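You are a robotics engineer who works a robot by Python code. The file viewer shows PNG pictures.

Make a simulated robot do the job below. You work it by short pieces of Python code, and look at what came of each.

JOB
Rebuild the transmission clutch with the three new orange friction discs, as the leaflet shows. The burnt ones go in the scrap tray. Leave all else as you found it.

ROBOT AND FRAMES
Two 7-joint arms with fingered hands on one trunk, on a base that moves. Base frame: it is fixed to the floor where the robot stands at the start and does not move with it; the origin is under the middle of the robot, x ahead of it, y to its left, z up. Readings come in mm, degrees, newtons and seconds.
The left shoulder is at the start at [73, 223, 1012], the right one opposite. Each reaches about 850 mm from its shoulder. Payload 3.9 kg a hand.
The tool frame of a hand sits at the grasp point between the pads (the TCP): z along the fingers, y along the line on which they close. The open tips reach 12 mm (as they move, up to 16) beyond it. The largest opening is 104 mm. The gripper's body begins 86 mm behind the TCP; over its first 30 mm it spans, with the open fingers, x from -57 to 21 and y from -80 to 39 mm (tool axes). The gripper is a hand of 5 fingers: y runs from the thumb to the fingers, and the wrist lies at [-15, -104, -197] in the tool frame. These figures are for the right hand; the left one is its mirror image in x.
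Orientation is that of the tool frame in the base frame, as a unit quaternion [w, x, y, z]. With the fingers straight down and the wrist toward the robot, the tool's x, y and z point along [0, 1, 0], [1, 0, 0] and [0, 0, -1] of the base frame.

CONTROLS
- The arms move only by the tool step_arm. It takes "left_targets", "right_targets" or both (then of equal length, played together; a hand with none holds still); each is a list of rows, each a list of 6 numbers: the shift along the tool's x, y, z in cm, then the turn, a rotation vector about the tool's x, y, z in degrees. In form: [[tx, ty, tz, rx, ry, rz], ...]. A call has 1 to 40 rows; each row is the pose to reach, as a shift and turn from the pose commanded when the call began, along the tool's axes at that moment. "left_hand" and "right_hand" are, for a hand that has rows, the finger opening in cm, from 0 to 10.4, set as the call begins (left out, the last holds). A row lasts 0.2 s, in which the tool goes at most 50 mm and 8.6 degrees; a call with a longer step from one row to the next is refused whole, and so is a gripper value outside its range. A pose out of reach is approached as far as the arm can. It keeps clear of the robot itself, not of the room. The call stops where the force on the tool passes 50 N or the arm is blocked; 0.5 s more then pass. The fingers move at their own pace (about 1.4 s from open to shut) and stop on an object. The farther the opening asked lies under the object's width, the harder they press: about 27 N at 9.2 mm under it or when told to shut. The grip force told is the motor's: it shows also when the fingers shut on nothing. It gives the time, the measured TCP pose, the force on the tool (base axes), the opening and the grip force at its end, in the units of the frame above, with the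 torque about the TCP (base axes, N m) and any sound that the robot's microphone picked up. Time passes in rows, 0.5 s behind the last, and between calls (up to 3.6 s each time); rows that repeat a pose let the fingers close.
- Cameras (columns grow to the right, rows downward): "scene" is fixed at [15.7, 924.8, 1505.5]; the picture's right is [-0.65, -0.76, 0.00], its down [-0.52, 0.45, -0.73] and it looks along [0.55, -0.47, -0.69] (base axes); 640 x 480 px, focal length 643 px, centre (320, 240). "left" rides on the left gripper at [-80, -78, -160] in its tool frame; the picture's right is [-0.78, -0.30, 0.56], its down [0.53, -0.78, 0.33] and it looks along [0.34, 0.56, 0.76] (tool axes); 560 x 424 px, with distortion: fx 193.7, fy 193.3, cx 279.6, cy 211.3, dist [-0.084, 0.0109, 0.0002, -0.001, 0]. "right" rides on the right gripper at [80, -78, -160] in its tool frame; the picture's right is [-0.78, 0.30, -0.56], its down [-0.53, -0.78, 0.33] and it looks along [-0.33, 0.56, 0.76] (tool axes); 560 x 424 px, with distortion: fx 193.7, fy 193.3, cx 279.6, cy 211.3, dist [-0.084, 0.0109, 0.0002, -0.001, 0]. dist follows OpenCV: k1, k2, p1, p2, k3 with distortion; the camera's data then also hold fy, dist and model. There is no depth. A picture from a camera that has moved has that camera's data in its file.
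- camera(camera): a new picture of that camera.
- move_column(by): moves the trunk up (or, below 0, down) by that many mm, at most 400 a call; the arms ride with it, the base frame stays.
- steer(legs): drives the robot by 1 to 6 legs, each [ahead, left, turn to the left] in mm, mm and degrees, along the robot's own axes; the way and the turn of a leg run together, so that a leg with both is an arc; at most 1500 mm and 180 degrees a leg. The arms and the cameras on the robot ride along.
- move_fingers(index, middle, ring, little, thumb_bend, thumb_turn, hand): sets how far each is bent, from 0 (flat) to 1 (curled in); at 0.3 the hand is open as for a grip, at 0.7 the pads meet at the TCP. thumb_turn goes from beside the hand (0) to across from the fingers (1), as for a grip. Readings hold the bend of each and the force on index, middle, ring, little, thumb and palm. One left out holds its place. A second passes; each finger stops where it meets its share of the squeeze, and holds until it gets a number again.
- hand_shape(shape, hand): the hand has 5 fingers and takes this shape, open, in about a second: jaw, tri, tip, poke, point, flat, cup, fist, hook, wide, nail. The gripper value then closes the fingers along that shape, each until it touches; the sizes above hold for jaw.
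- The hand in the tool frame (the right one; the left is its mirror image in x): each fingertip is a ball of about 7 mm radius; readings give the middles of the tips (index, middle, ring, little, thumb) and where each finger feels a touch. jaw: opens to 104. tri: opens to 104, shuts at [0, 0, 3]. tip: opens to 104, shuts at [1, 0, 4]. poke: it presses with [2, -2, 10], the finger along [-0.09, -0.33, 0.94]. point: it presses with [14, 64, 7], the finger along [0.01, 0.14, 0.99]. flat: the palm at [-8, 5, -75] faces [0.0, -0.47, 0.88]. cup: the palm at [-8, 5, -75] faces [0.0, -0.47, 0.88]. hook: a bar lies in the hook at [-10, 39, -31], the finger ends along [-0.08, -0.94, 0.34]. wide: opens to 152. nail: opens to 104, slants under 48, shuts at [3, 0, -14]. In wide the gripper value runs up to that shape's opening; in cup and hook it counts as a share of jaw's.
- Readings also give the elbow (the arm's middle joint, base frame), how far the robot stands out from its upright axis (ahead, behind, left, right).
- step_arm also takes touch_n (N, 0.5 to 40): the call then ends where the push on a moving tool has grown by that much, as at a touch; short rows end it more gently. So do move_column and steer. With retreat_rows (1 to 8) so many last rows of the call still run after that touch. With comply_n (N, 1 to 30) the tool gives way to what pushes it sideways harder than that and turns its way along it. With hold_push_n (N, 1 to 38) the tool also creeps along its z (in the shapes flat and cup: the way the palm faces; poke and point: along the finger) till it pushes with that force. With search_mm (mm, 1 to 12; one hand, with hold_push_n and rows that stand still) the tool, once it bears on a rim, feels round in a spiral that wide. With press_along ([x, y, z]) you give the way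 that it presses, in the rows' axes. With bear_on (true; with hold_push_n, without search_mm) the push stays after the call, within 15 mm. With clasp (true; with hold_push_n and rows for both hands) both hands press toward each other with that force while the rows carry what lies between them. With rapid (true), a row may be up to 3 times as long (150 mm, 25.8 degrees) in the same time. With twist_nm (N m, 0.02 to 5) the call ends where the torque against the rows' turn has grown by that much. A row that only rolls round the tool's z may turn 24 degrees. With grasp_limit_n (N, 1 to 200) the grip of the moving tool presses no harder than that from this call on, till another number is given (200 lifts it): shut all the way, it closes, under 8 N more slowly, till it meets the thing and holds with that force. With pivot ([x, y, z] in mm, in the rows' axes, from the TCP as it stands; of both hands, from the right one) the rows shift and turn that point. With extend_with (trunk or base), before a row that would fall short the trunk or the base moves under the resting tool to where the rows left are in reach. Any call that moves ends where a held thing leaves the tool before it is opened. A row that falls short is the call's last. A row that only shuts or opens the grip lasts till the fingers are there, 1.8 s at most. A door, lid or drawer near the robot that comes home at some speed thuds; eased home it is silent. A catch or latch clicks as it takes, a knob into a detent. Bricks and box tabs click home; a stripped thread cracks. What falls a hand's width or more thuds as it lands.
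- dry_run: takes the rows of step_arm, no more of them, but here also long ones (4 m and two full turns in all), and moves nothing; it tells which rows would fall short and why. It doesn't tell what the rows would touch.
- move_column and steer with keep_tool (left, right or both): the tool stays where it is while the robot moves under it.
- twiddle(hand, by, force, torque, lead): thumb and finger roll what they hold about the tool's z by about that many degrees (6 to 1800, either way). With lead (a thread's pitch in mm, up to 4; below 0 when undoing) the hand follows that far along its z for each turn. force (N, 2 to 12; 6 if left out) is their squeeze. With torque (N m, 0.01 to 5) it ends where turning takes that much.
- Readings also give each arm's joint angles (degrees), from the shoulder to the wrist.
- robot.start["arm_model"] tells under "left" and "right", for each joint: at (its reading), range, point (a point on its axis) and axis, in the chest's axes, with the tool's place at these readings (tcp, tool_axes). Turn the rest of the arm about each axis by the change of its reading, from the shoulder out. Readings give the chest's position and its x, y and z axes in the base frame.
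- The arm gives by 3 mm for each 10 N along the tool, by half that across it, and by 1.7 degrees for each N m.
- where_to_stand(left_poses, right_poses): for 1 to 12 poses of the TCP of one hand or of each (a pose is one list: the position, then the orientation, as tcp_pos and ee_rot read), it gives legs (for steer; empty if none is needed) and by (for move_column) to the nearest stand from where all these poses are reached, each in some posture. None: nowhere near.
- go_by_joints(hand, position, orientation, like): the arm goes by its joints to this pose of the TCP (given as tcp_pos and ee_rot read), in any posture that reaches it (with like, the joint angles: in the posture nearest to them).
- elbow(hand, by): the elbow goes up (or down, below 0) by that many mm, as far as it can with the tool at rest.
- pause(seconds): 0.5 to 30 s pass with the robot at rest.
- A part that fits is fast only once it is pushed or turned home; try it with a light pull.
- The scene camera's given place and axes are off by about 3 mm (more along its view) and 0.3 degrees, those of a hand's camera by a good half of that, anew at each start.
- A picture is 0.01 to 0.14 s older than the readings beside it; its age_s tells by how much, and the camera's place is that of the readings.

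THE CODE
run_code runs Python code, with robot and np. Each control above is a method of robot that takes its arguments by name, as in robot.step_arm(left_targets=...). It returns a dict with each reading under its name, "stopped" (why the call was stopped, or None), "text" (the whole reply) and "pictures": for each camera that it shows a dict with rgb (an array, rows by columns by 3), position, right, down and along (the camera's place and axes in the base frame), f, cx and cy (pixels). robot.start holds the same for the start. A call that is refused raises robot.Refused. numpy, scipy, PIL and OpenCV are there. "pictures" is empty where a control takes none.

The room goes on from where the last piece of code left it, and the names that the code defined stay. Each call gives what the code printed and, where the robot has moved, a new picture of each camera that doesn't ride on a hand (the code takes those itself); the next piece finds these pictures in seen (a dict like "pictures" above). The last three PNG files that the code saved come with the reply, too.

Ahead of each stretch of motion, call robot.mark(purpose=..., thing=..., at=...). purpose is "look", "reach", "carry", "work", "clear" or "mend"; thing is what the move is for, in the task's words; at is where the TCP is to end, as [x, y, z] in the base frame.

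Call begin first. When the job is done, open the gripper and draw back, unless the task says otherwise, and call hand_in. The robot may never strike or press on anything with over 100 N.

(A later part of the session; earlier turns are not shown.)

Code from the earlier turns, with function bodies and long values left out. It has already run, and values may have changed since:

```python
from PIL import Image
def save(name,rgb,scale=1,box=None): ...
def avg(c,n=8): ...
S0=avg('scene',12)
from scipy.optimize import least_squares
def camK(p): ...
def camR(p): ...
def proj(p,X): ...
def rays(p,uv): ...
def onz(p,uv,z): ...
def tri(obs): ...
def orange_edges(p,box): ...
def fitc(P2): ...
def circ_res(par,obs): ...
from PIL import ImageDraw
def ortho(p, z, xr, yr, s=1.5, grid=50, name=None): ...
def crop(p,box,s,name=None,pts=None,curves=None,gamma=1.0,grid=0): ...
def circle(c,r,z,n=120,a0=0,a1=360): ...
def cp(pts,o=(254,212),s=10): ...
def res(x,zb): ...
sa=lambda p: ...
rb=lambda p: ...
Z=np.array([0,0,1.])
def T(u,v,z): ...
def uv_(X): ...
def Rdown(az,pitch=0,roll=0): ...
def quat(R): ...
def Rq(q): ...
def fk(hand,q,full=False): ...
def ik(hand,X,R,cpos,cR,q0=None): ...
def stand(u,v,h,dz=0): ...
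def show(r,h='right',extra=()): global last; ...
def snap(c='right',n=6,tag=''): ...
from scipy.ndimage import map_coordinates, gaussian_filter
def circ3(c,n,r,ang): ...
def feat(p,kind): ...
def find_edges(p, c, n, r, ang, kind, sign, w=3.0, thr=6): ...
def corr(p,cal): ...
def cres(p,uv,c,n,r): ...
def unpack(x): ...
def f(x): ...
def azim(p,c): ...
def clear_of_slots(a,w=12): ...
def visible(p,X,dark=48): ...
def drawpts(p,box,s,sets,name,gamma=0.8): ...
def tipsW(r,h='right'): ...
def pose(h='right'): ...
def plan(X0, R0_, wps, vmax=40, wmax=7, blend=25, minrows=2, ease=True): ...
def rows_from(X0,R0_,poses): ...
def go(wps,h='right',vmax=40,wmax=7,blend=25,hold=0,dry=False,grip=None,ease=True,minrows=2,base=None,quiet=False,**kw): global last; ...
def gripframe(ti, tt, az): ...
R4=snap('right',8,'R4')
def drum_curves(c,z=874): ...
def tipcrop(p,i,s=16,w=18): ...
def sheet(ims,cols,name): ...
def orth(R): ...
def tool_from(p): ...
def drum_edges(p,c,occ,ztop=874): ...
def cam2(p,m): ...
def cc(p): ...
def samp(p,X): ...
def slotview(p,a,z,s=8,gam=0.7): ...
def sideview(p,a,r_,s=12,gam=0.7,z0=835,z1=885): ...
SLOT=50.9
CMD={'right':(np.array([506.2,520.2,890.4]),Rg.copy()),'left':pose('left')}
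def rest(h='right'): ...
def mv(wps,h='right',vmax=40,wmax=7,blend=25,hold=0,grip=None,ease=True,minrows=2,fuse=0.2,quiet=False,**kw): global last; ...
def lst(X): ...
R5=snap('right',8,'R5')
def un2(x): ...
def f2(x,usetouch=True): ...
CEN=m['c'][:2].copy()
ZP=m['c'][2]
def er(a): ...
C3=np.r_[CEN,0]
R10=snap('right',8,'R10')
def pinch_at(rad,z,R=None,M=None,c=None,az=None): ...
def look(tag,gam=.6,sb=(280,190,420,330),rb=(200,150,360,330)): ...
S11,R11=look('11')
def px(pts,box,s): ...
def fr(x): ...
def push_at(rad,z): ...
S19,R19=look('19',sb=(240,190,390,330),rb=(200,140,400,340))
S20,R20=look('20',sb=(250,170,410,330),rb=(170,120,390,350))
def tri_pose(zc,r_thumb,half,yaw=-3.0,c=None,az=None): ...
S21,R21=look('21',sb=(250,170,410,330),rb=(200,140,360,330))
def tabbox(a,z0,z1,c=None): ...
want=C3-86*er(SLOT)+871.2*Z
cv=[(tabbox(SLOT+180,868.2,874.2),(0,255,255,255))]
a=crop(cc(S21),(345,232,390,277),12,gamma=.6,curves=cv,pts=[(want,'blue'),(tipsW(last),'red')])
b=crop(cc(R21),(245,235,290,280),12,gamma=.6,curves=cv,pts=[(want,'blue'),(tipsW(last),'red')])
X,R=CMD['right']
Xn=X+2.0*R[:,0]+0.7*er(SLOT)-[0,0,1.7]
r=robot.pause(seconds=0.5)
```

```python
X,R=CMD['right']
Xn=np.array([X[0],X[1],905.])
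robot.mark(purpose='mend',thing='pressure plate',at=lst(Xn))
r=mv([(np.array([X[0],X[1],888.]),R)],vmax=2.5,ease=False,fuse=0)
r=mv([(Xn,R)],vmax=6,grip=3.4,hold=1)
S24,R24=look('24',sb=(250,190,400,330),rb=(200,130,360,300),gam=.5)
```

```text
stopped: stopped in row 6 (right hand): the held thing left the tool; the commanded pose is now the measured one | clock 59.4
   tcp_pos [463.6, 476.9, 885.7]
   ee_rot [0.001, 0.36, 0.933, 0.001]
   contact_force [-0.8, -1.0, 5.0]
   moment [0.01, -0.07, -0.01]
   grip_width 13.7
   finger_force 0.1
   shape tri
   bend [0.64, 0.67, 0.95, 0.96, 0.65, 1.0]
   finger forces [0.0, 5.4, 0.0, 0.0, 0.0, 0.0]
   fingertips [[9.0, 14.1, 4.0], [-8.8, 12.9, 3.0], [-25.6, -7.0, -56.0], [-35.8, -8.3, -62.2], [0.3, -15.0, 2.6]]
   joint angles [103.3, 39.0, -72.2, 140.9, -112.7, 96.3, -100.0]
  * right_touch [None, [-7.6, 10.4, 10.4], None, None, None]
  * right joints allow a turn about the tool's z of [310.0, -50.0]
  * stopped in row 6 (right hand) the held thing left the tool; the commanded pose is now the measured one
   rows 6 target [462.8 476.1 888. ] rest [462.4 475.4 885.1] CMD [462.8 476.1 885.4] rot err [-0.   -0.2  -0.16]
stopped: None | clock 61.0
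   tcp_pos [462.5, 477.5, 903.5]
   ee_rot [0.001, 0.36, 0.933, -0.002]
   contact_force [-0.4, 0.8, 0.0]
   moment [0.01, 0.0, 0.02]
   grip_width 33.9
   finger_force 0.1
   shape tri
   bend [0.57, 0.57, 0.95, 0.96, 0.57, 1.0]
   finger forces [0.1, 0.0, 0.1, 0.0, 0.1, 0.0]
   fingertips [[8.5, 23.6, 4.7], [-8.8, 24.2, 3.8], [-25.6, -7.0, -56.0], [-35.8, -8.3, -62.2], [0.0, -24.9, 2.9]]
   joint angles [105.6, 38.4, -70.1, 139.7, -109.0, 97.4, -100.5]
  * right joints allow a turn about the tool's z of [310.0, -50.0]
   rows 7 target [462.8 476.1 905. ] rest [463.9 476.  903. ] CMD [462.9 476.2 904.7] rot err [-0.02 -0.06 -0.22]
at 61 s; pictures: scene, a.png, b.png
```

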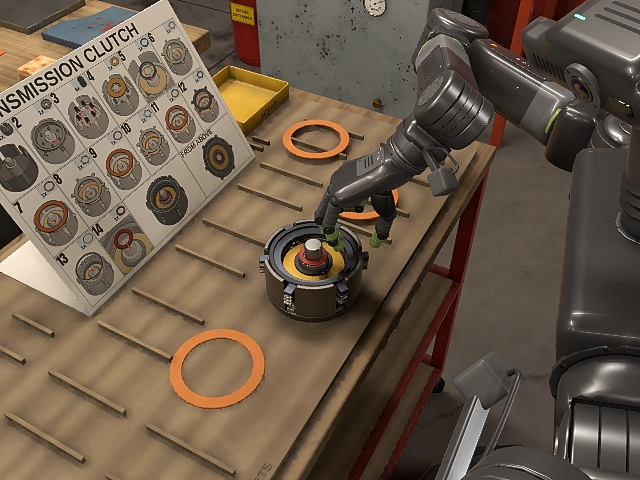

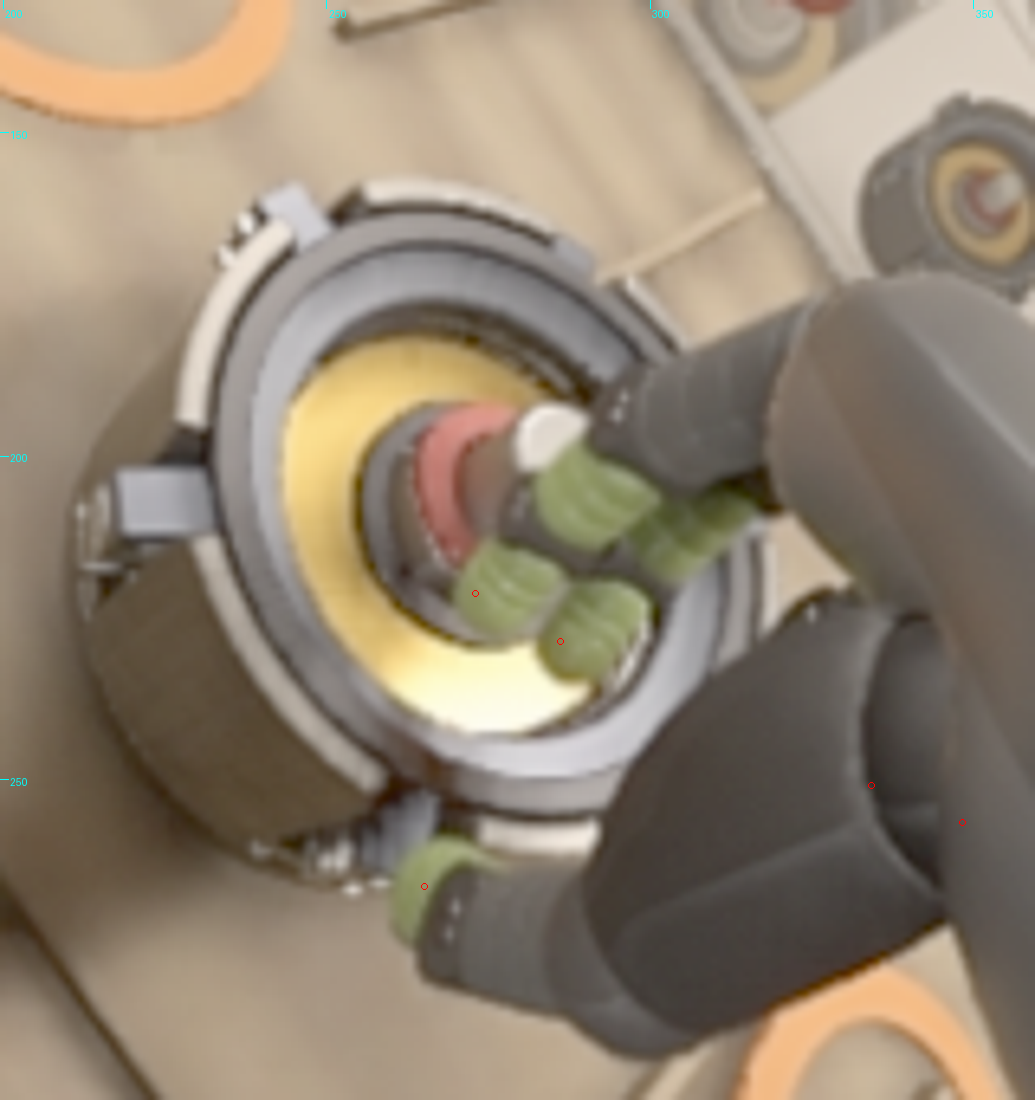

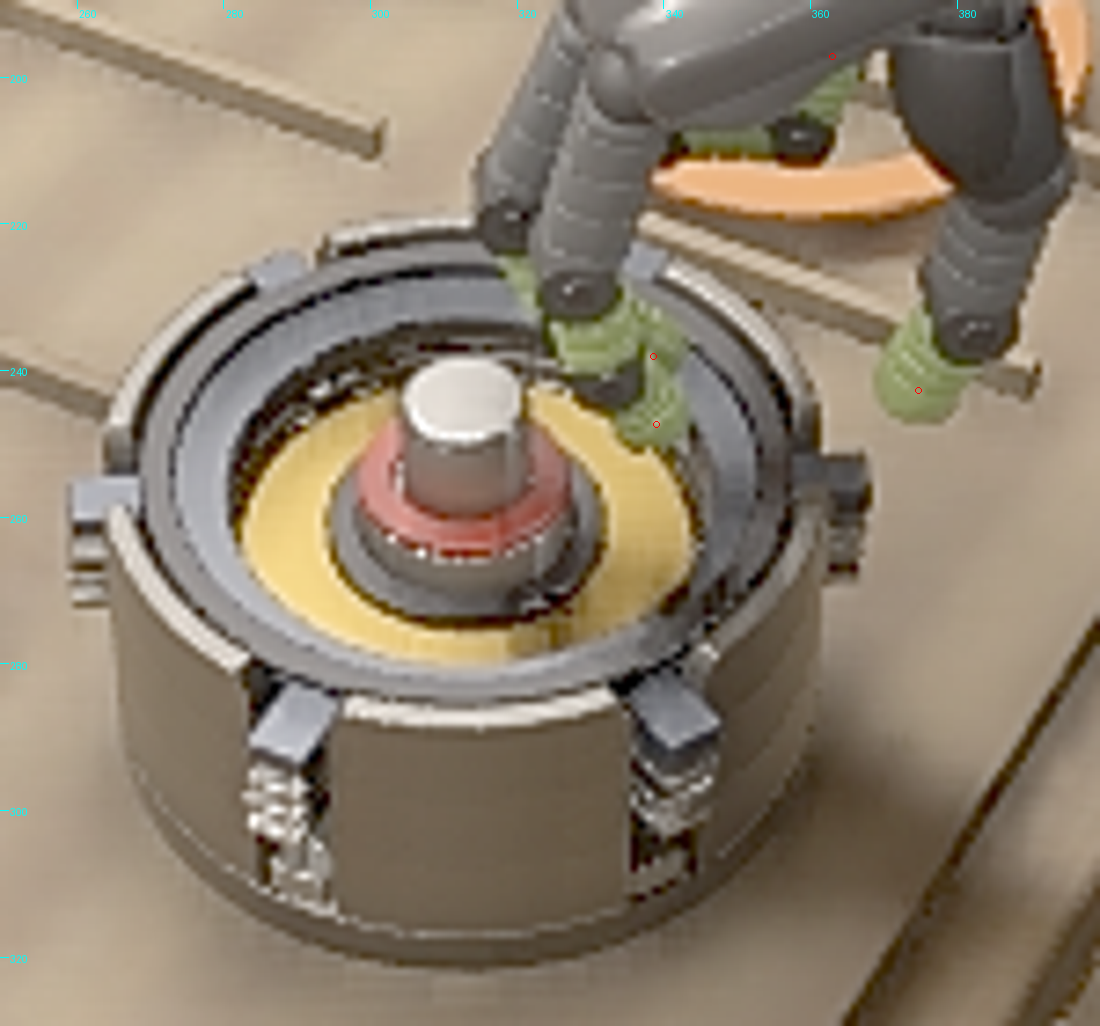

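```python
ZRIM=ZP+7.77
def rim_edges(p,c,slot,occ=()):
    az=azim(p,c); A=np.arange(-180,180,3.); ok=np.abs((A-slot+30)%60-30)>12
    for a0,a1 in occ: ok&=~((A>a0)&(A<a1))
    rel=np.abs((A-az+180)%360-180)
    return (find_edges(p,np.r_[c,ZRIM],[0,0,1],68.55,A[ok&(rel<80)],'lum',-1,2.5,4),find_edges(p,np.r_[c,ZRIM],[0,0,1],64.16,A[ok],'lum',1,2.5,5))
def slot_angle(p,c,slot,ks):
    out=[]
    for k in ks:
        a=slot+60*k; A=np.arange(-16,16.01,.1)
        pr=np.mean([map_coordinates(feat(p,'R'),proj(p,circ3(np.r_[c,ZRIM],[0,0,1],r_,a+A))[:,::-1].T,order=1) for r_ in (65.7,66.4,67.1)],0)
        g=np.gradient(gaussian_filter(pr,5)); l=(A>-12.5)&(A<-5.5); h_=(A>5.5)&(A<12.5)
        out.append((round(A[l][np.argmin(g[l])],1),round(A[h_][np.argmax(g[h_])],1)))
    return out
def fit_drum(p,c,slot,occ=(),ks=(1,2)):
    for it in range(2):
        o,i=rim_edges(p,c,slot,occ)
        s=least_squares(lambda x:np.r_[cres(p,o,np.r_[x,ZRIM],[0,0,1],68.55),cres(p,i,np.r_[x,ZRIM],[0,0,1],64.16)],c,loss='cauchy',f_scale=.4); c=s.x
    sa=slot_angle(p,c,slot,ks); print(p['tag'],'centre',c.round(2),'n',len(o),len(i),'mad',np.median(np.abs(s.fun)).round(2),'slot edges',[(float(a),float(b)) for a,b in sa],'->',round(slot+np.mean(sa),2))
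    return c,slot+np.mean(sa)
fit_drum(cc(S0),CEN,SLOT); fit_drum(cc(S20),CEN,SLOT,[(-110,-50)]); c1,s1=fit_drum(cc(S24),CEN,SLOT,[(-110,-50)])
fit_drum(cc(R20),CEN,SLOT,[(-120,30)]); fit_drum(cc(R24),CEN,SLOT,[(-130,30)])
ortho(cc(S24),ZP,(410,600),(425,615),5,grid=10,name='a.png');
```

```text
S0 centre [501.29 522.7 ] n 36 72 mad 0.15 slot edges [(-9.8, 8.9), (-9.4, 8.4)] -> 50.42
S20 centre [501.38 522.65] n 35 59 mad 0.16 slot edges [(-9.5, 9.0), (-9.3, 7.9)] -> 50.42
S24 centre [501.77 522.14] n 36 59 mad 0.16 slot edges [(-8.2, 10.2), (-7.9, 9.1)] -> 51.7
R20 centre [501.78 524.07] n 24 39 mad 0.11 slot edges [(-9.8, 9.1), (-9.3, 8.7)] -> 50.58
R24 centre [502.27 521.74] n 24 39 mad 0.1 slot edges [(-8.5, 10.2), (-8.0, 9.6)] -> 51.72
at 61 s; pictures: a.png
```

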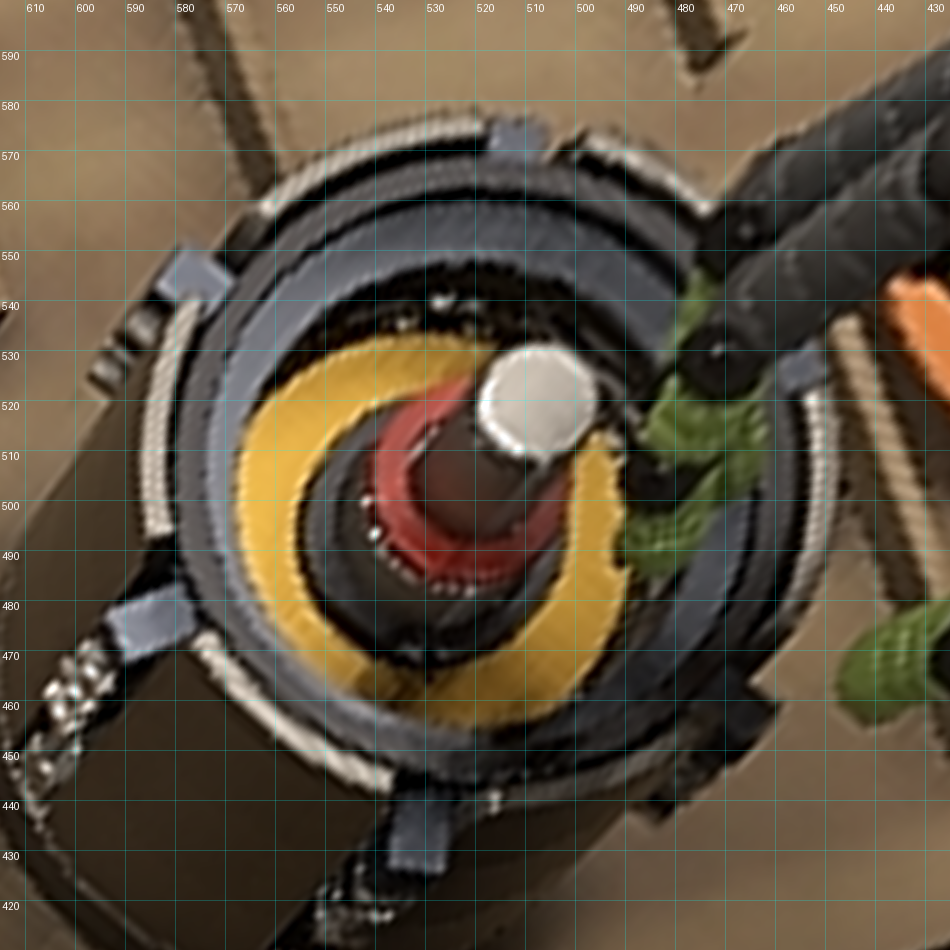

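```python
def hand_fix(p,c,slot,occ=(),verbose=True):
    # shift a hand picture's camera so that the drum rim fits the known drum
    q=cc(p); c0=np.array(c,float)
    for it in range(2):
        o,i=rim_edges(q,c0,slot,occ)
        s=least_squares(lambda x:np.r_[cres(q,o,np.r_[c0,ZRIM]+x,[0,0,1],68.55),cres(q,i,np.r_[c0,ZRIM]+x,[0,0,1],64.16),0.35*x[2:]],np.zeros(3),loss='cauchy',f_scale=.4)
        q=dict(q); q['position']=q['position']-s.x
    if verbose: print(p['tag'],'shift',(q['position']-cc(p)['position']).round(2),'mad',np.median(np.abs(s.fun)).round(2),len(o),len(i))
    return q
OLD=CEN.copy()
qs={p['tag']:hand_fix(p,OLD,50.6,occ) for p,occ in [(R4,[(-135,-5)]),(R5,[(-135,-5)]),(R10,[(-125,30)]),(R11,[(-130,60)]),(R20,[(-120,30)])]}
kw=dict(z0=840,z1=880,s=9)
sheet([sideview(qs['R4'],50.6+180,76,**kw),sideview(qs['R4'],110.6,76,**kw),sideview(qs['R10'],170.6,76,**kw),sideview(qs['R10'],230.6,76,**kw),sideview(qs['R11'],170.6,76,**kw),
       sideview(qs['R20'],170.6,76,**kw),sideview(qs['R11'],230.6,76,**kw),sideview(qs['R5'],230.6,76,**kw),sideview(cc(S0),110.6,76,**kw),sideview(cc(R19),170.6,76,**kw)],5,'a.png')
def flank(p,a,t_,s=14,z0=840,z1=884):
    e=er(a); t=np.array([-e[1],e[0],0]); zz=np.arange(z1,z0,-1/s); rr=np.arange(62,82,1/s)
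    X=np.r_[OLD,0]+t_*t+zz[:,None,None]*Z+rr[None,:,None]*e
    im=Image.fromarray((255*(samp(p,X)/255.)**.6).astype(np.uint8)); d=ImageDraw.Draw(im,'RGBA')
    for z in range(z0,z1,2): d.line([(255,(z1-z)*s),(280,(z1-z)*s)],fill=(0,255,255,255)); d.text((232,(z1-z)*s-5),str(z),fill='blue')
    return im
sheet([flank(cc(S0),50.6,5.5),flank(cc(S0),230.6,-5.5),flank(cc(S19),50.6,5.5),flank(cc(S19),230.6,-5.5)],4,'b.png')
```

```text
R4 shift [-0.1  -0.54  0.3 ] mad 0.1 24 46
R5 shift [-1.48 -0.06 -0.77] mad 0.09 24 42
R10 shift [ 0.05 -1.18  0.45] mad 0.09 24 39
R11 shift [-1.4  -1.14  1.21] mad 0.1 24 36
R20 shift [-0.18 -0.81 -0.63] mad 0.1 24 39
at 61 s; pictures: a.png, b.png
```

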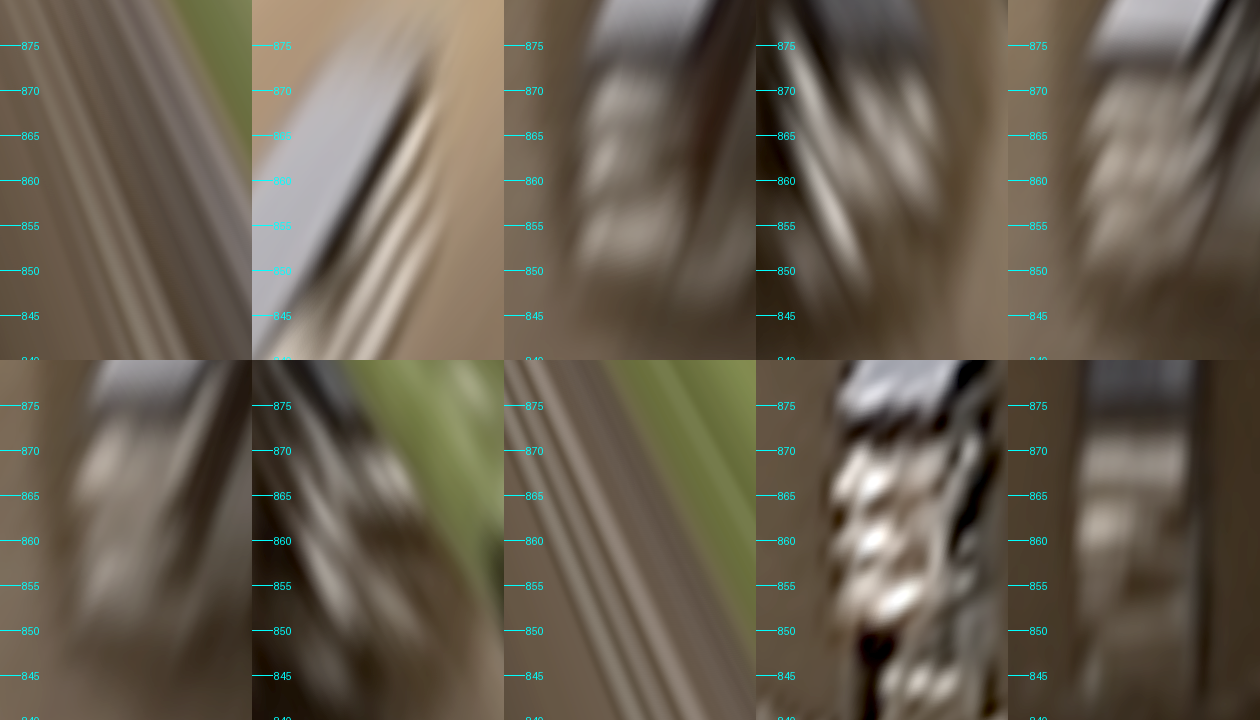

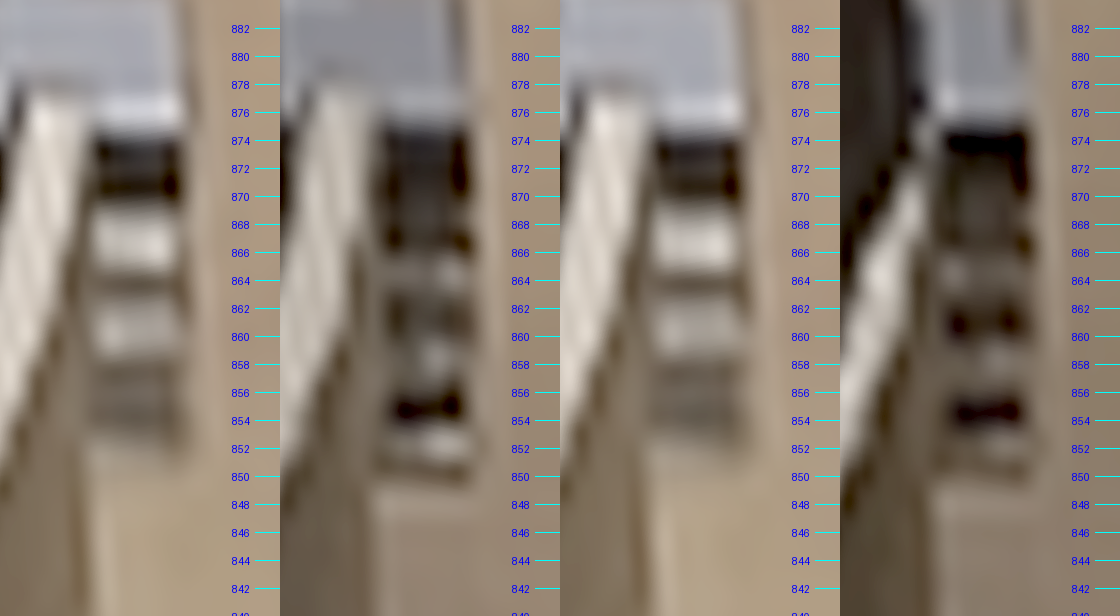

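```python
CEN=np.array([501.78,522.3]); SLOT=51.8; C3=np.r_[CEN,0]; RD=Rdown(SLOT)
LV=dict(P=(869.3,874.3),F3=(865.3,869.3),S3=(862.8,865.3),F2=(858.8,862.8),S2=(856.3,858.8),F1=(852.3,856.3),S1=(849.8,852.3))
def true_tool(p,occ=((-130,30),)):
    q=hand_fix(p,CEN,SLOT,occ); X,R=tool_from(p); return X+(q['position']-cc(p)['position']),R,q
Xt,Rt,q=true_tool(R24); print(Xt,CMD['right'][0])
def fit_inner(q,c,z,occ=(),r=46.08):
    az=azim(q,c); A=np.arange(-180,180,4.); ok=np.ones(len(A),bool)
    for a0,a1 in occ: ok&=~((A>a0)&(A<a1))
    rel=np.abs((A-az+180)%360-180)
    e=np.r_[find_edges(q,np.r_[c,z],[0,0,1],r,A[ok&(rel>90)],'lum',1,3,5),find_edges(q,np.r_[c,z],[0,0,1],r,A[ok&(rel<55)],'gold',-1,3,5)]
    s=least_squares(lambda x:cres(q,e,np.r_[x,z],[0,0,1],r),c,loss='cauchy',f_scale=.4); print('inner',q['tag'],s.x.round(2),len(e),np.median(np.abs(s.fun)).round(2)); return s.x
cP=fit_inner(q,CEN,874.3,[(-100,30)]); fit_inner(cc(S24),CEN,874.3,[(-130,-20)])
sheet([slotview(p,SLOT+60*k,874.3,7,.5) for p in (q,cc(S24)) for k in range(4)],4,'a.png')
```

```text
R24 shift [-0.44  0.65 -0.1 ] mad 0.08 24 40
[463.49 476.7  902.91] [462.88 476.22 904.65]
inner R24 [500.86 521.92] 48 0.25
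inner S24 [501.36 521.7 ] 45 0.2
at 61 s; pictures: a.png
```

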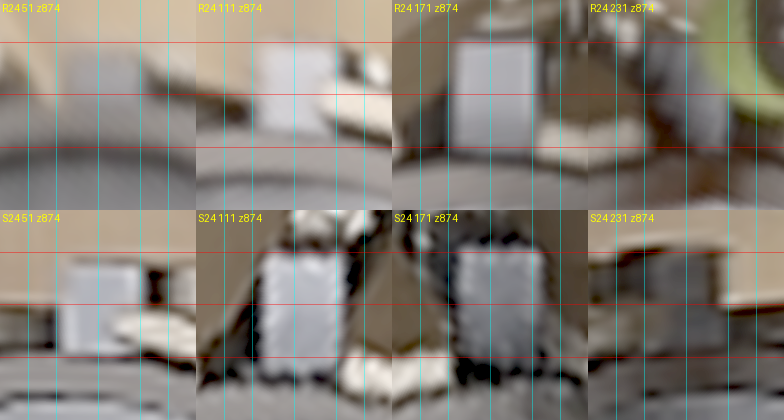

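```python
def tool_of(q,p): X,R=tool_from(p); return X+(q['position']-cc(p)['position']),R
q21=hand_fix(R21,OLD,50.6,[(-130,60)]); X21,Rr21=tool_of(q21,R21); print(X21)
Xth,e=tri([(cc(S21),np.array([345+368/12-.5,232+272/12-.5])),(q21,np.array([245+(816-540)/12-.5,235+382/12-.5]))]); print(Xth,e,Rr21.T@(Xth-X21))
def tipsheet(S,q,X,R,name,idx=(0,1,4),tips=None):
    tips=np.array(S['read']['right_fingertips']) if tips is None else tips
    ims=[]
    for p in (cc(S),q):
        for i in idx:
            W=X+R@tips[i]; uv=proj(p,W)[0]; w=16 if p['cam']=='scene' else 20; s=400/(2*w)
            b=(int(uv[0])-w,int(uv[1])-w,int(uv[0])+w,int(uv[1])+w); im=crop(p,b,s,gamma=.6); d=ImageDraw.Draw(im)
            c=(uv-np.array(b[:2])+.5)*s; rr_=7*p['f']/((W-p['position'])@p['along'])*s
            d.ellipse([c[0]-rr_,c[1]-rr_,c[0]+rr_,c[1]+rr_],outline='red'); ims.append(im)
    sheet(ims,len(idx),name)
tipsheet(S21,q21,X21,Rr21,'a.png'); tipsheet(S24,q,Xt,Rt,'b.png')
```

```text
R21 shift [0.24 0.62 1.64] mad 0.11 23 36
[463.47 472.78 876.43]
[447.02 455.14 875.35] [array([-0.11, -0.13]), array([-0.24,  0.1 ])] [  0.35 -24.12   1.2 ]
at 61 s; pictures: a.png, b.png
```

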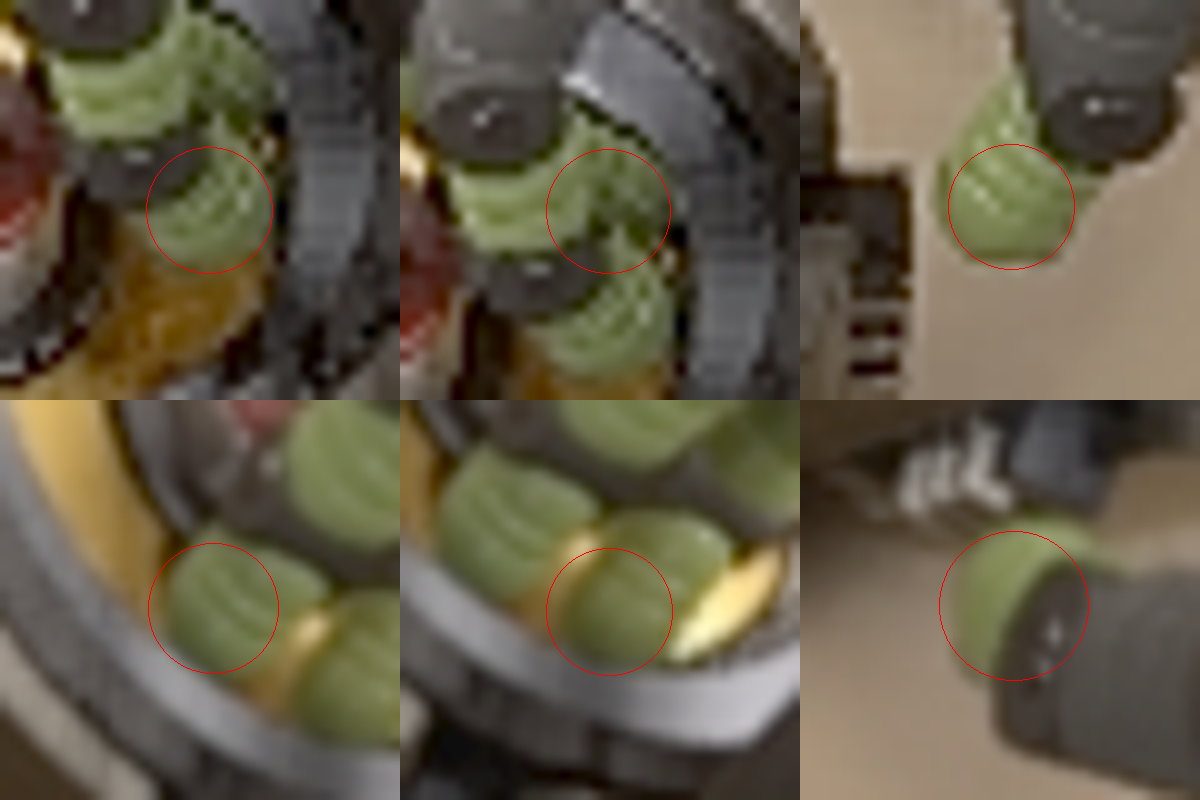

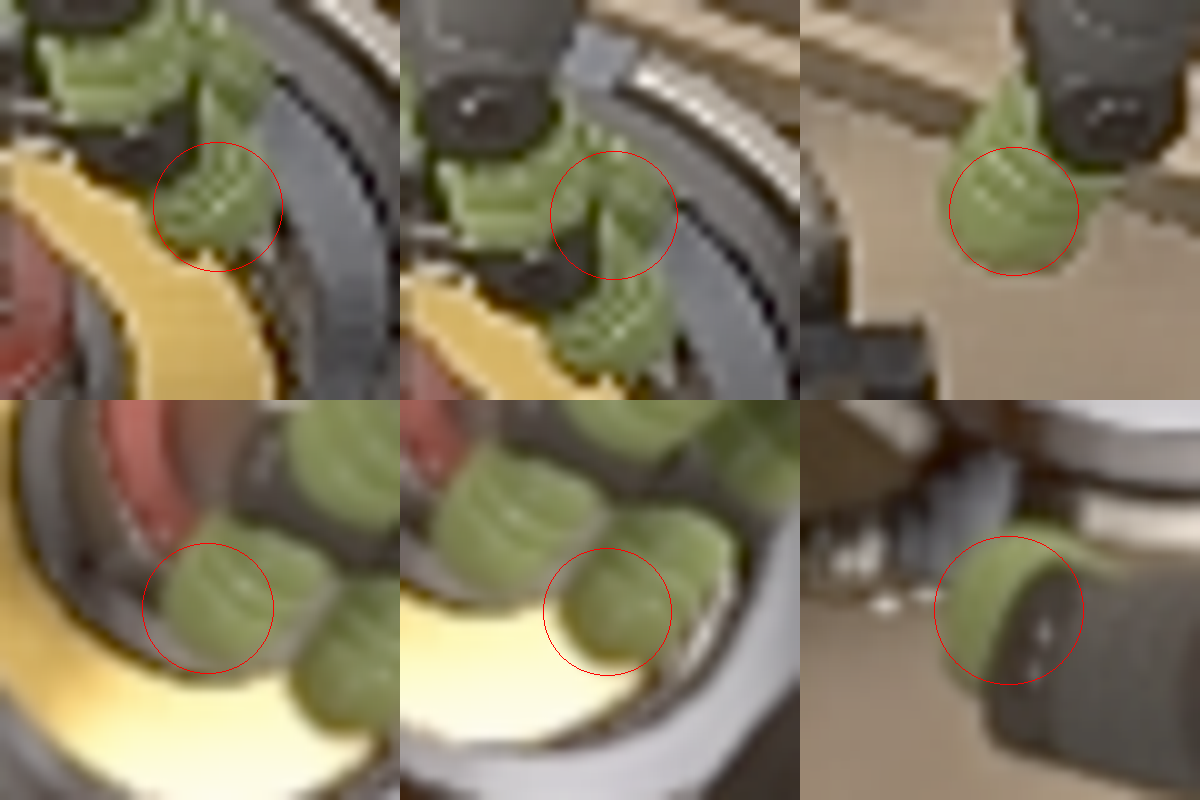

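```python
X,R=CMD['right']
def tip_pose(zc,r_mid,c,az,lean=0.0,M=(0.5,0,2.0)):
    R=Rdown(az,lean); return np.r_[c[:2],0]-r_mid*er(az)+[0,0,zc]-R@np.array(M),R
print(Rdown(0,2)@np.array([0,1,0]))
cP=np.array([501.1,521.8]); aP=52.3
Xp,Rp=tip_pose(871.3,61.5,cP,aP)
robot.mark(purpose='reach',thing='pressure plate',at=lst(Xp))
r=mv([(np.r_[Xp[:2],915],Rp)],vmax=8,quiet=True); assert not r['stopped']
r=robot.hand_shape(shape='tip',hand='right'); show(r)
r=mv([(Xp+[0,0,36],Rp),(Xp+[0,0,14],Rp)],vmax=4,blend=2,grip=3.5,grasp_limit_n=7); assert not r['stopped']
S25=snap('scene',6,'S25'); R25=snap('right',6,'R25')
Xt,Rt,q=true_tool(R25,[(-130,50)]); print(Xt,CMD['right'][0])
tipsheet(S25,q,Xt,Rt,'a.png',idx=(0,4))
crop(cc(S25),(250,170,410,330),6.5,'b.png',gamma=.6);
```

```text
[ 1.    0.   -0.03]
stopped: None | clock 62.9
   tcp_pos [465.1, 474.2, 914.0]
   ee_rot [0.003, 0.323, 0.946, 0.001]
   contact_force [-0.4, -0.2, -0.4]
   moment [-0.02, -0.01, 0.0]
   grip_width 99.1
   finger_force 0.1
   shape tip
   bend [0.3, 0.9, 0.95, 0.96, 0.33, 0.97]
   finger forces [0.0, 0.1, 0.0, 0.0, 0.1, 0.0]
   fingertips [[0.0, 58.4, 2.4], [-9.0, -3.9, -41.9], [-25.6, -7.0, -56.0], [-35.8, -8.3, -62.2], [-0.2, -58.7, 1.7]]
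   joint angles [105.9, 40.9, -67.8, 139.5, -106.4, 94.7, -106.7]
stopped: None | clock 65.1
   tcp_pos [465.4, 475.1, 885.4]
   ee_rot [0.003, 0.323, 0.946, 0.0]
   contact_force [-0.4, 0.6, -0.2]
   moment [-0.03, 0.02, 0.02]
   grip_width 35.5
   finger_force 0.1
   shape tip
   bend [0.57, 0.93, 0.95, 0.96, 0.57, 1.0]
   finger forces [0.0, 0.0, 0.1, 0.0, 0.0, 0.0]
   fingertips [[0.4, 24.1, 3.8], [-8.6, -3.6, -47.1], [-25.6, -7.0, -56.0], [-35.8, -8.3, -62.2], [0.3, -24.5, 3.0]]
   joint angles [102.2, 41.3, -70.9, 141.2, -112.1, 93.3, -105.9]
  * right joints allow a turn about the tool's z of [310.0, -50.0]
   rows 9 target [463.9 472.8 887.3] rest [466.1 473.2 885.4] CMD [464.3 473.1 886.9] rot err [-0.04 -0.4  -0.  ]
R25 shift [-0.79  0.19  1.29] mad 0.08 24 36
[465.33 473.36 886.66] [464.26 473.09 886.92]
at 65 s; pictures: scene, a.png, b.png
```

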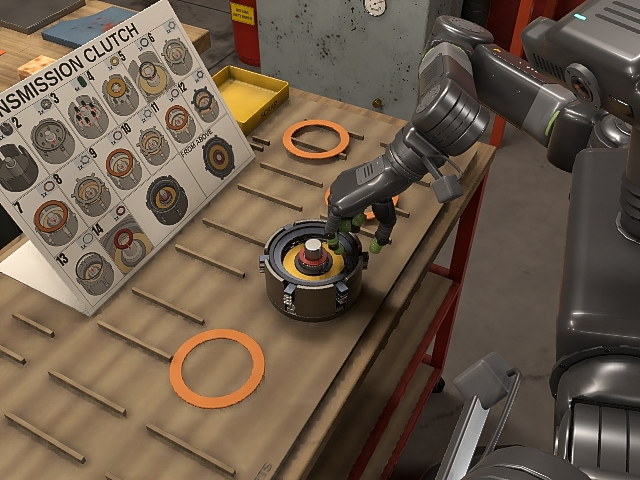

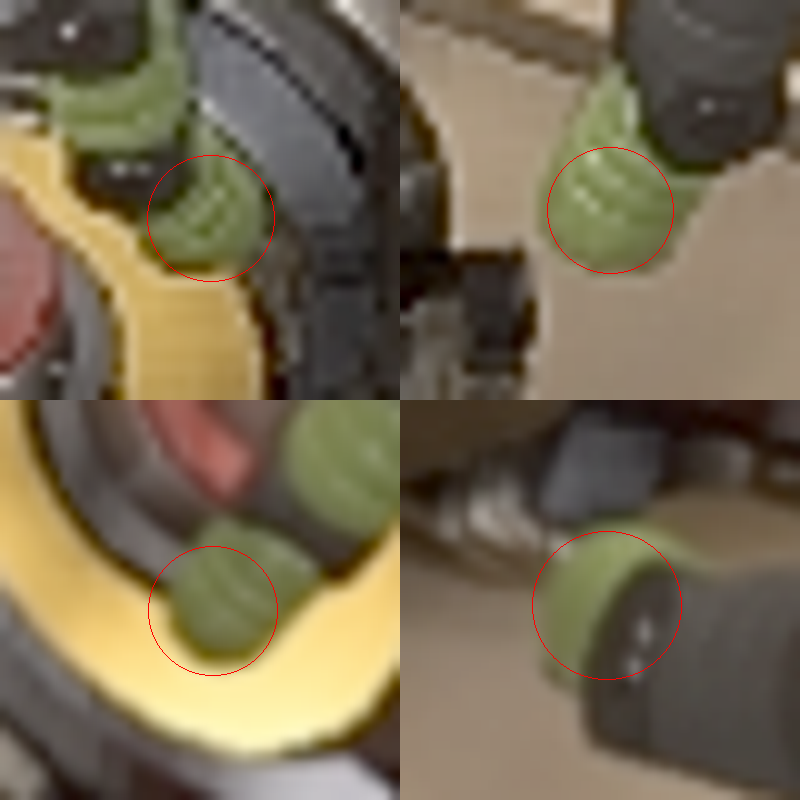

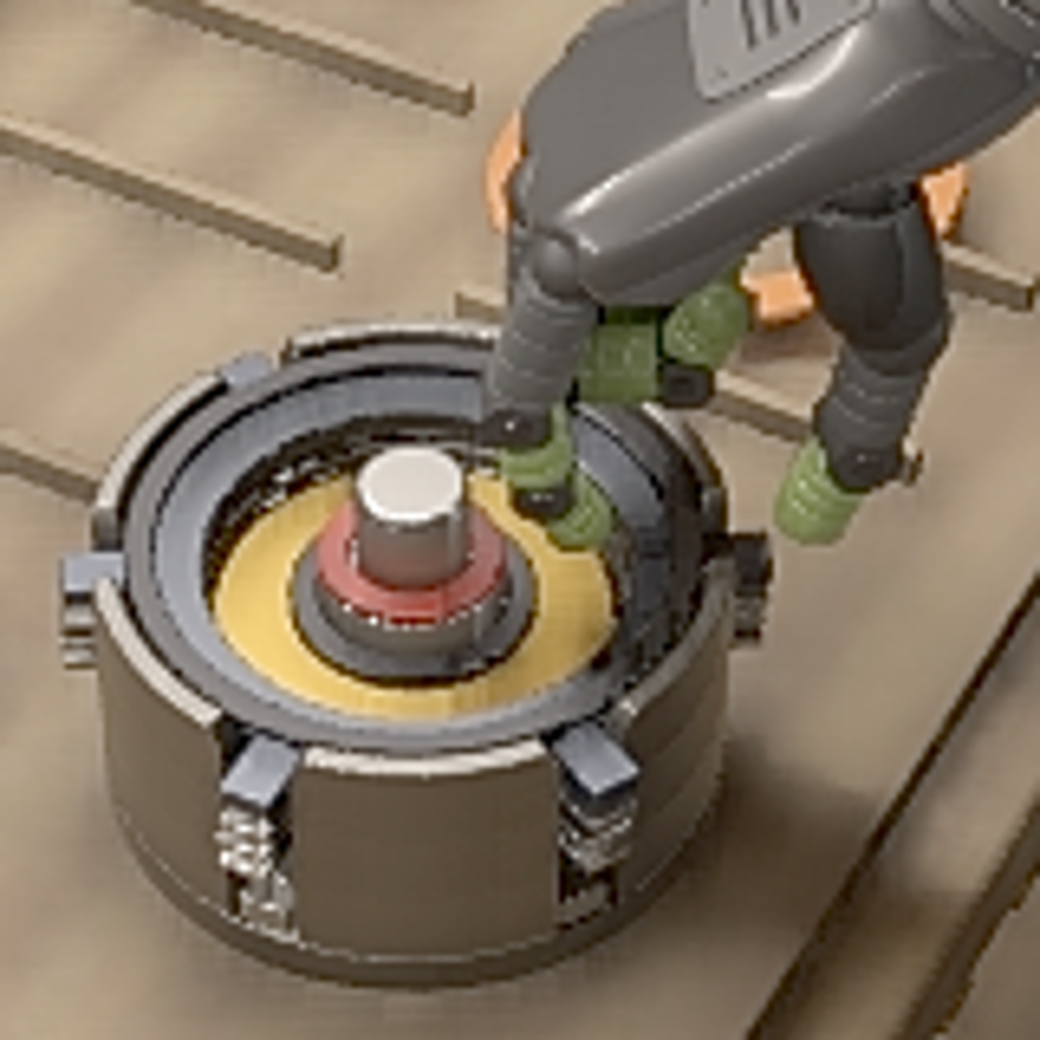

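```python
CMD['right']=(Xt.copy(),Rp)
Xp,Rp=tip_pose(871.0,61.5,cP,aP,M=(0.3,0,2.3))
r=mv([(Xp,Rp)],vmax=3,touch_n=2.5,fuse=0); assert not r['stopped']
R26=snap('right',4,'R26'); Xt,Rt,q=true_tool(R26,[(-130,60)]); print('true',Xt,'want',Xp)
```

```text
stopped: None | clock 66.8
   tcp_pos [463.7, 474.2, 872.7]
   ee_rot [0.003, 0.323, 0.946, 0.001]
   contact_force [-0.5, 1.0, 0.0]
   moment [0.0, -0.03, -0.02]
   grip_width 35.5
   finger_force 0.1
   shape tip
   bend [0.57, 0.93, 0.95, 0.96, 0.57, 1.0]
   finger forces [0.1, 0.1, 0.0, 0.1, 0.1, 0.0]
   fingertips [[0.4, 24.1, 3.8], [-8.6, -3.6, -47.1], [-25.6, -7.0, -56.0], [-35.8, -8.3, -62.2], [0.3, -24.5, 3.0]]
   joint angles [100.5, 41.5, -72.4, 142.2, -114.9, 92.8, -105.2]
  * right joints allow a turn about the tool's z of [310.0, -50.0]
   rows 7 target [463.7 473.  873.3] rest [464.5 472.2 871.4] CMD [463.7 473.  873.3] rot err [ 0.05 -0.28 -0.04]
R26 shift [-1.37  0.7   2.14] mad 0.1 23 36
true [463.11 472.95 873.59] want [463.73 472.96 873.3 ]
at 67 s; pictures: scene
```

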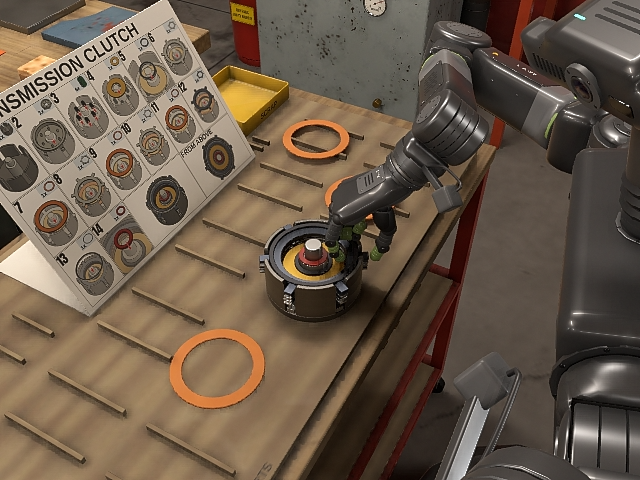

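```python
X,R=CMD['right']
robot.mark(purpose='work',thing='pressure plate',at=lst(X))
r=mv([(X,R)],ease=False,minrows=1,hold=2,grip=2.2,grasp_limit_n=7,fuse=0); print(tipsW(r))
S27,R27=look('27',sb=(250,190,400,330),rb=(200,140,360,310))
```

```text
stopped: None | clock 68.4
   tcp_pos [463.7, 474.2, 872.9]
   ee_rot [0.003, 0.323, 0.946, 0.001]
   contact_force [0.5, 0.2, 0.5]
   moment [-0.01, -0.02, -0.03]
   grip_width 25.6
   finger_force 7.5
   shape tip
   bend [0.62, 0.99, 1.0, 1.0, 0.61, 1.0]
   finger forces [5.3, 0.0, 0.0, 0.1, 5.0, 0.1]
   fingertips [[-0.4, 17.9, 2.9], [-8.9, -3.5, -55.7], [-25.0, -6.7, -63.1], [-36.4, -7.3, -68.6], [0.1, -18.0, 2.1]]
   joint angles [100.5, 41.5, -72.4, 142.2, -114.8, 92.8, -105.2]
  * left_mean force [-0.04, 0.06, 0.12]
  * right_mean force [-0.32, -0.11, 0.39]
  * right_touch [[0.0, 15.0, 3.3], None, None, None, [-0.4, -14.5, 2.1]]
  * right joints allow a turn about the tool's z of [310.0, -50.0]
   rows 3 target [463.7 473.  873.3] rest [464.5 472.3 871.7] CMD [463.7 473.  873.3] rot err [ 0.07 -0.28 -0.05]
[[474.98 488.12 870.07]
 [468.25 465.99 928.63]
 [478.98 453.61 936.1 ]
 [487.6  446.17 941.65]
 [452.63 460.02 870.73]]
at 68 s; pictures: scene, a.png, b.png
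```

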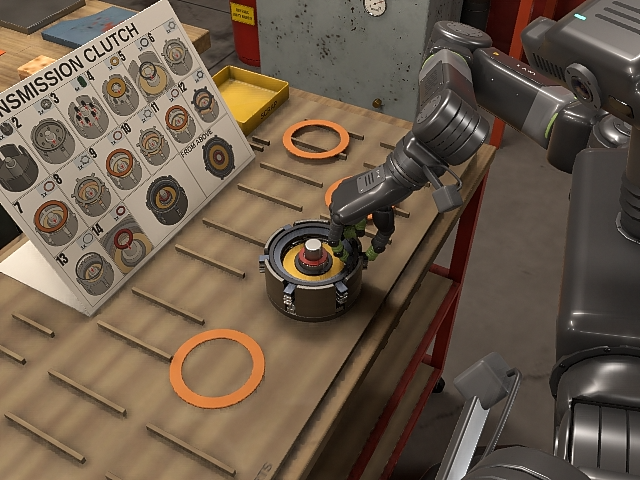

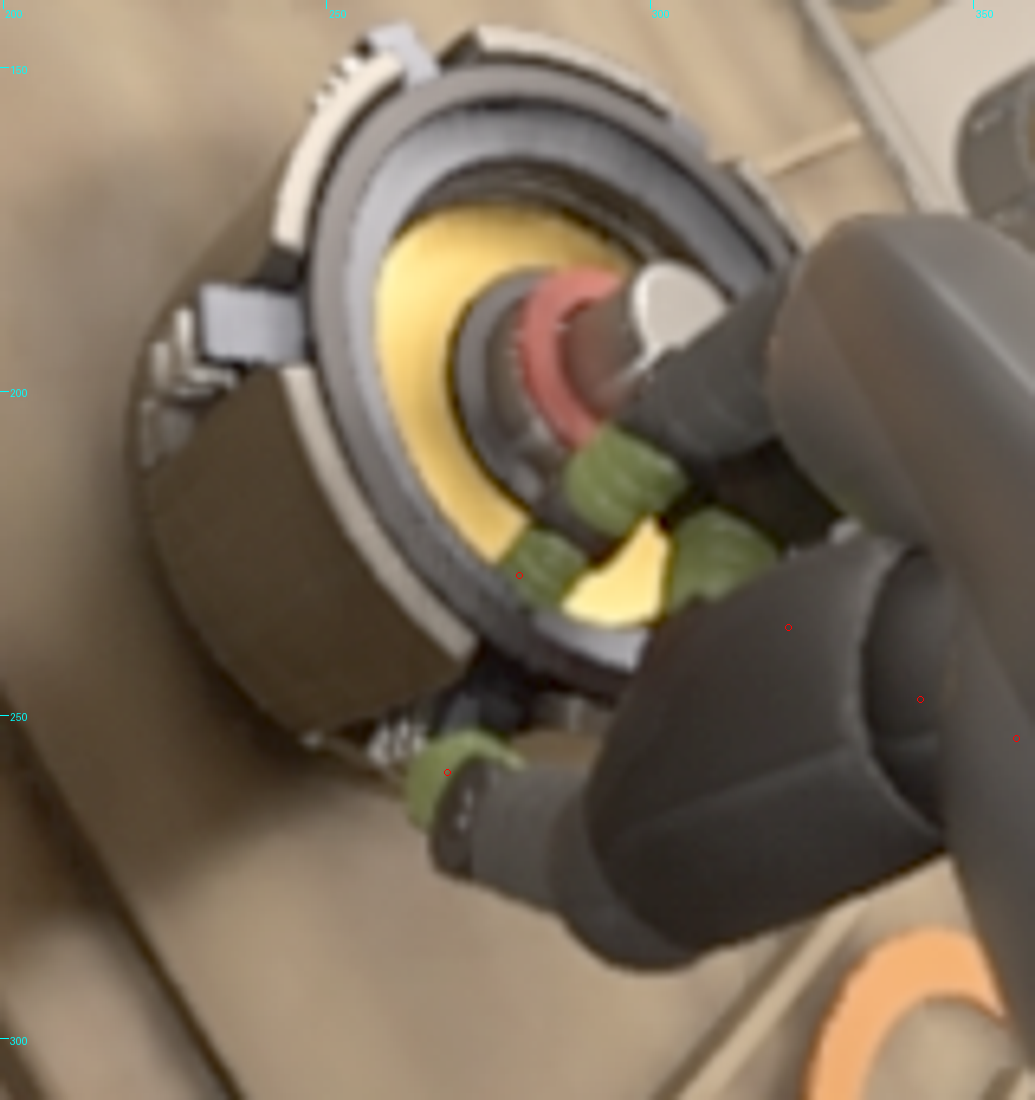

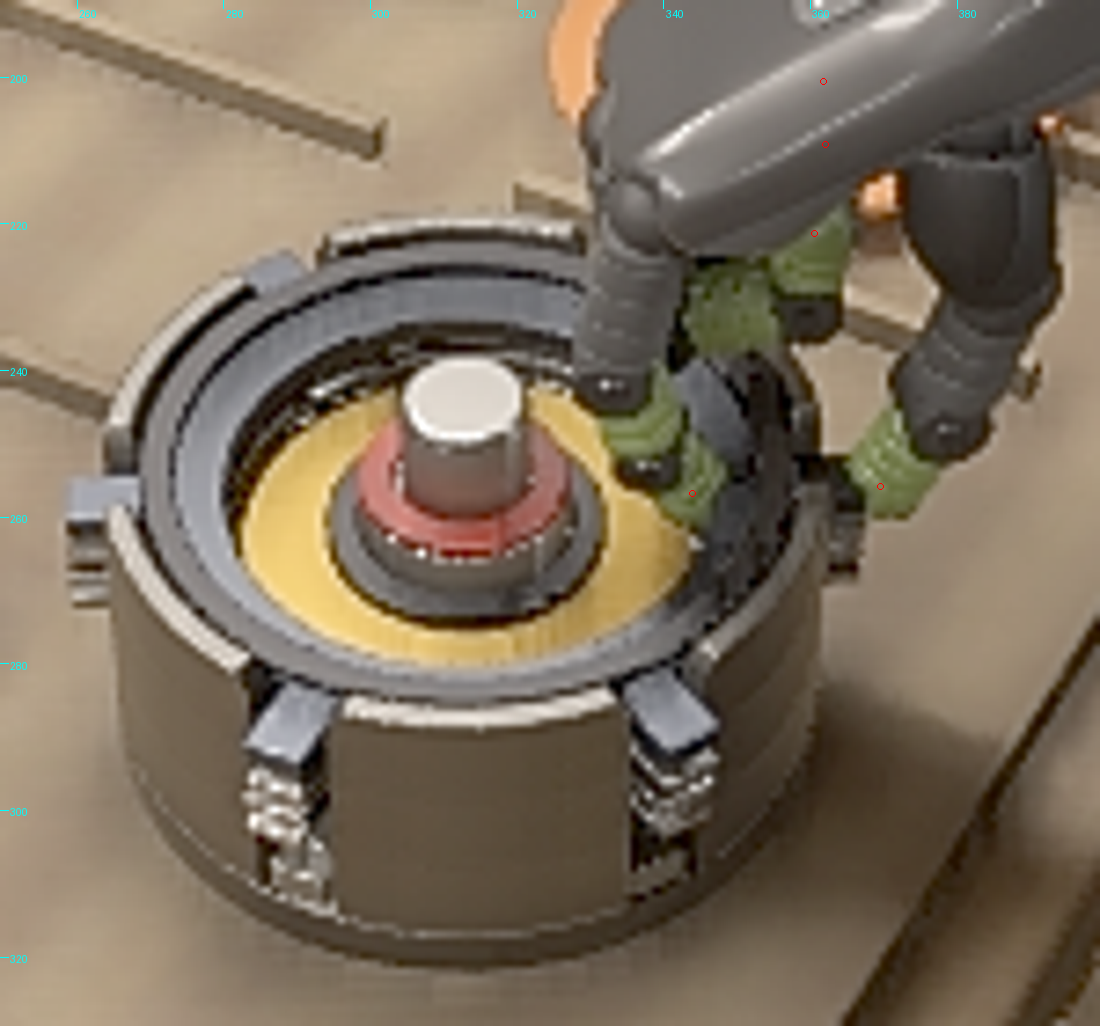

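```python
X,R=CMD['right']
robot.mark(purpose='carry',thing='pressure plate',at=lst(X+[0,0,8]))
r=mv([(X+[0,0,8],R)],vmax=2.5,hold=5,fuse=0); print(tipsW(r))
S28,R28=look('28',sb=(250,190,400,330),rb=(200,140,360,310))
```

```text
stopped: None | clock 70.7
   tcp_pos [463.5, 475.1, 879.9]
   ee_rot [0.003, 0.323, 0.946, 0.0]
   contact_force [0.0, -0.4, -2.9]
   moment [-0.02, 0.07, 0.01]
   grip_width 24.4
   finger_force 7.0
   shape tip
   bend [0.62, 1.0, 1.0, 1.0, 0.61, 1.0]
   finger forces [4.5, 0.0, 0.1, 0.1, 4.8, 0.0]
   fingertips [[1.2, 17.2, 3.5], [-9.3, -1.9, -59.0], [-24.8, -4.2, -66.4], [-35.9, -4.6, -70.0], [-0.5, -16.7, 1.2]]
   joint angles [101.5, 41.1, -71.5, 141.8, -113.3, 93.4, -105.2]
  * left_mean force [-0.02, 0.11, -0.22]
  * right_mean force [-0.22, -0.32, -2.03]
  * right_touch [[-0.2, 15.3, 2.7], None, None, None, [0.1, -14.4, 2.1]]
  * right joints allow a turn about the tool's z of [310.0, -50.0]
   rows 11 target [463.7 473.  881.3] rest [462.7 472.4 880. ] CMD [463.7 473.  881.3] rot err [-0.02 -0.39 -0.04]
[[473.09 489.44 876.43]
 [469.36 468.02 938.95]
 [480.18 456.74 946.43]
 [488.69 449.64 950.09]
 [453.69 461.58 878.67]]
at 71 s; pictures: scene, a.png, b.png
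```

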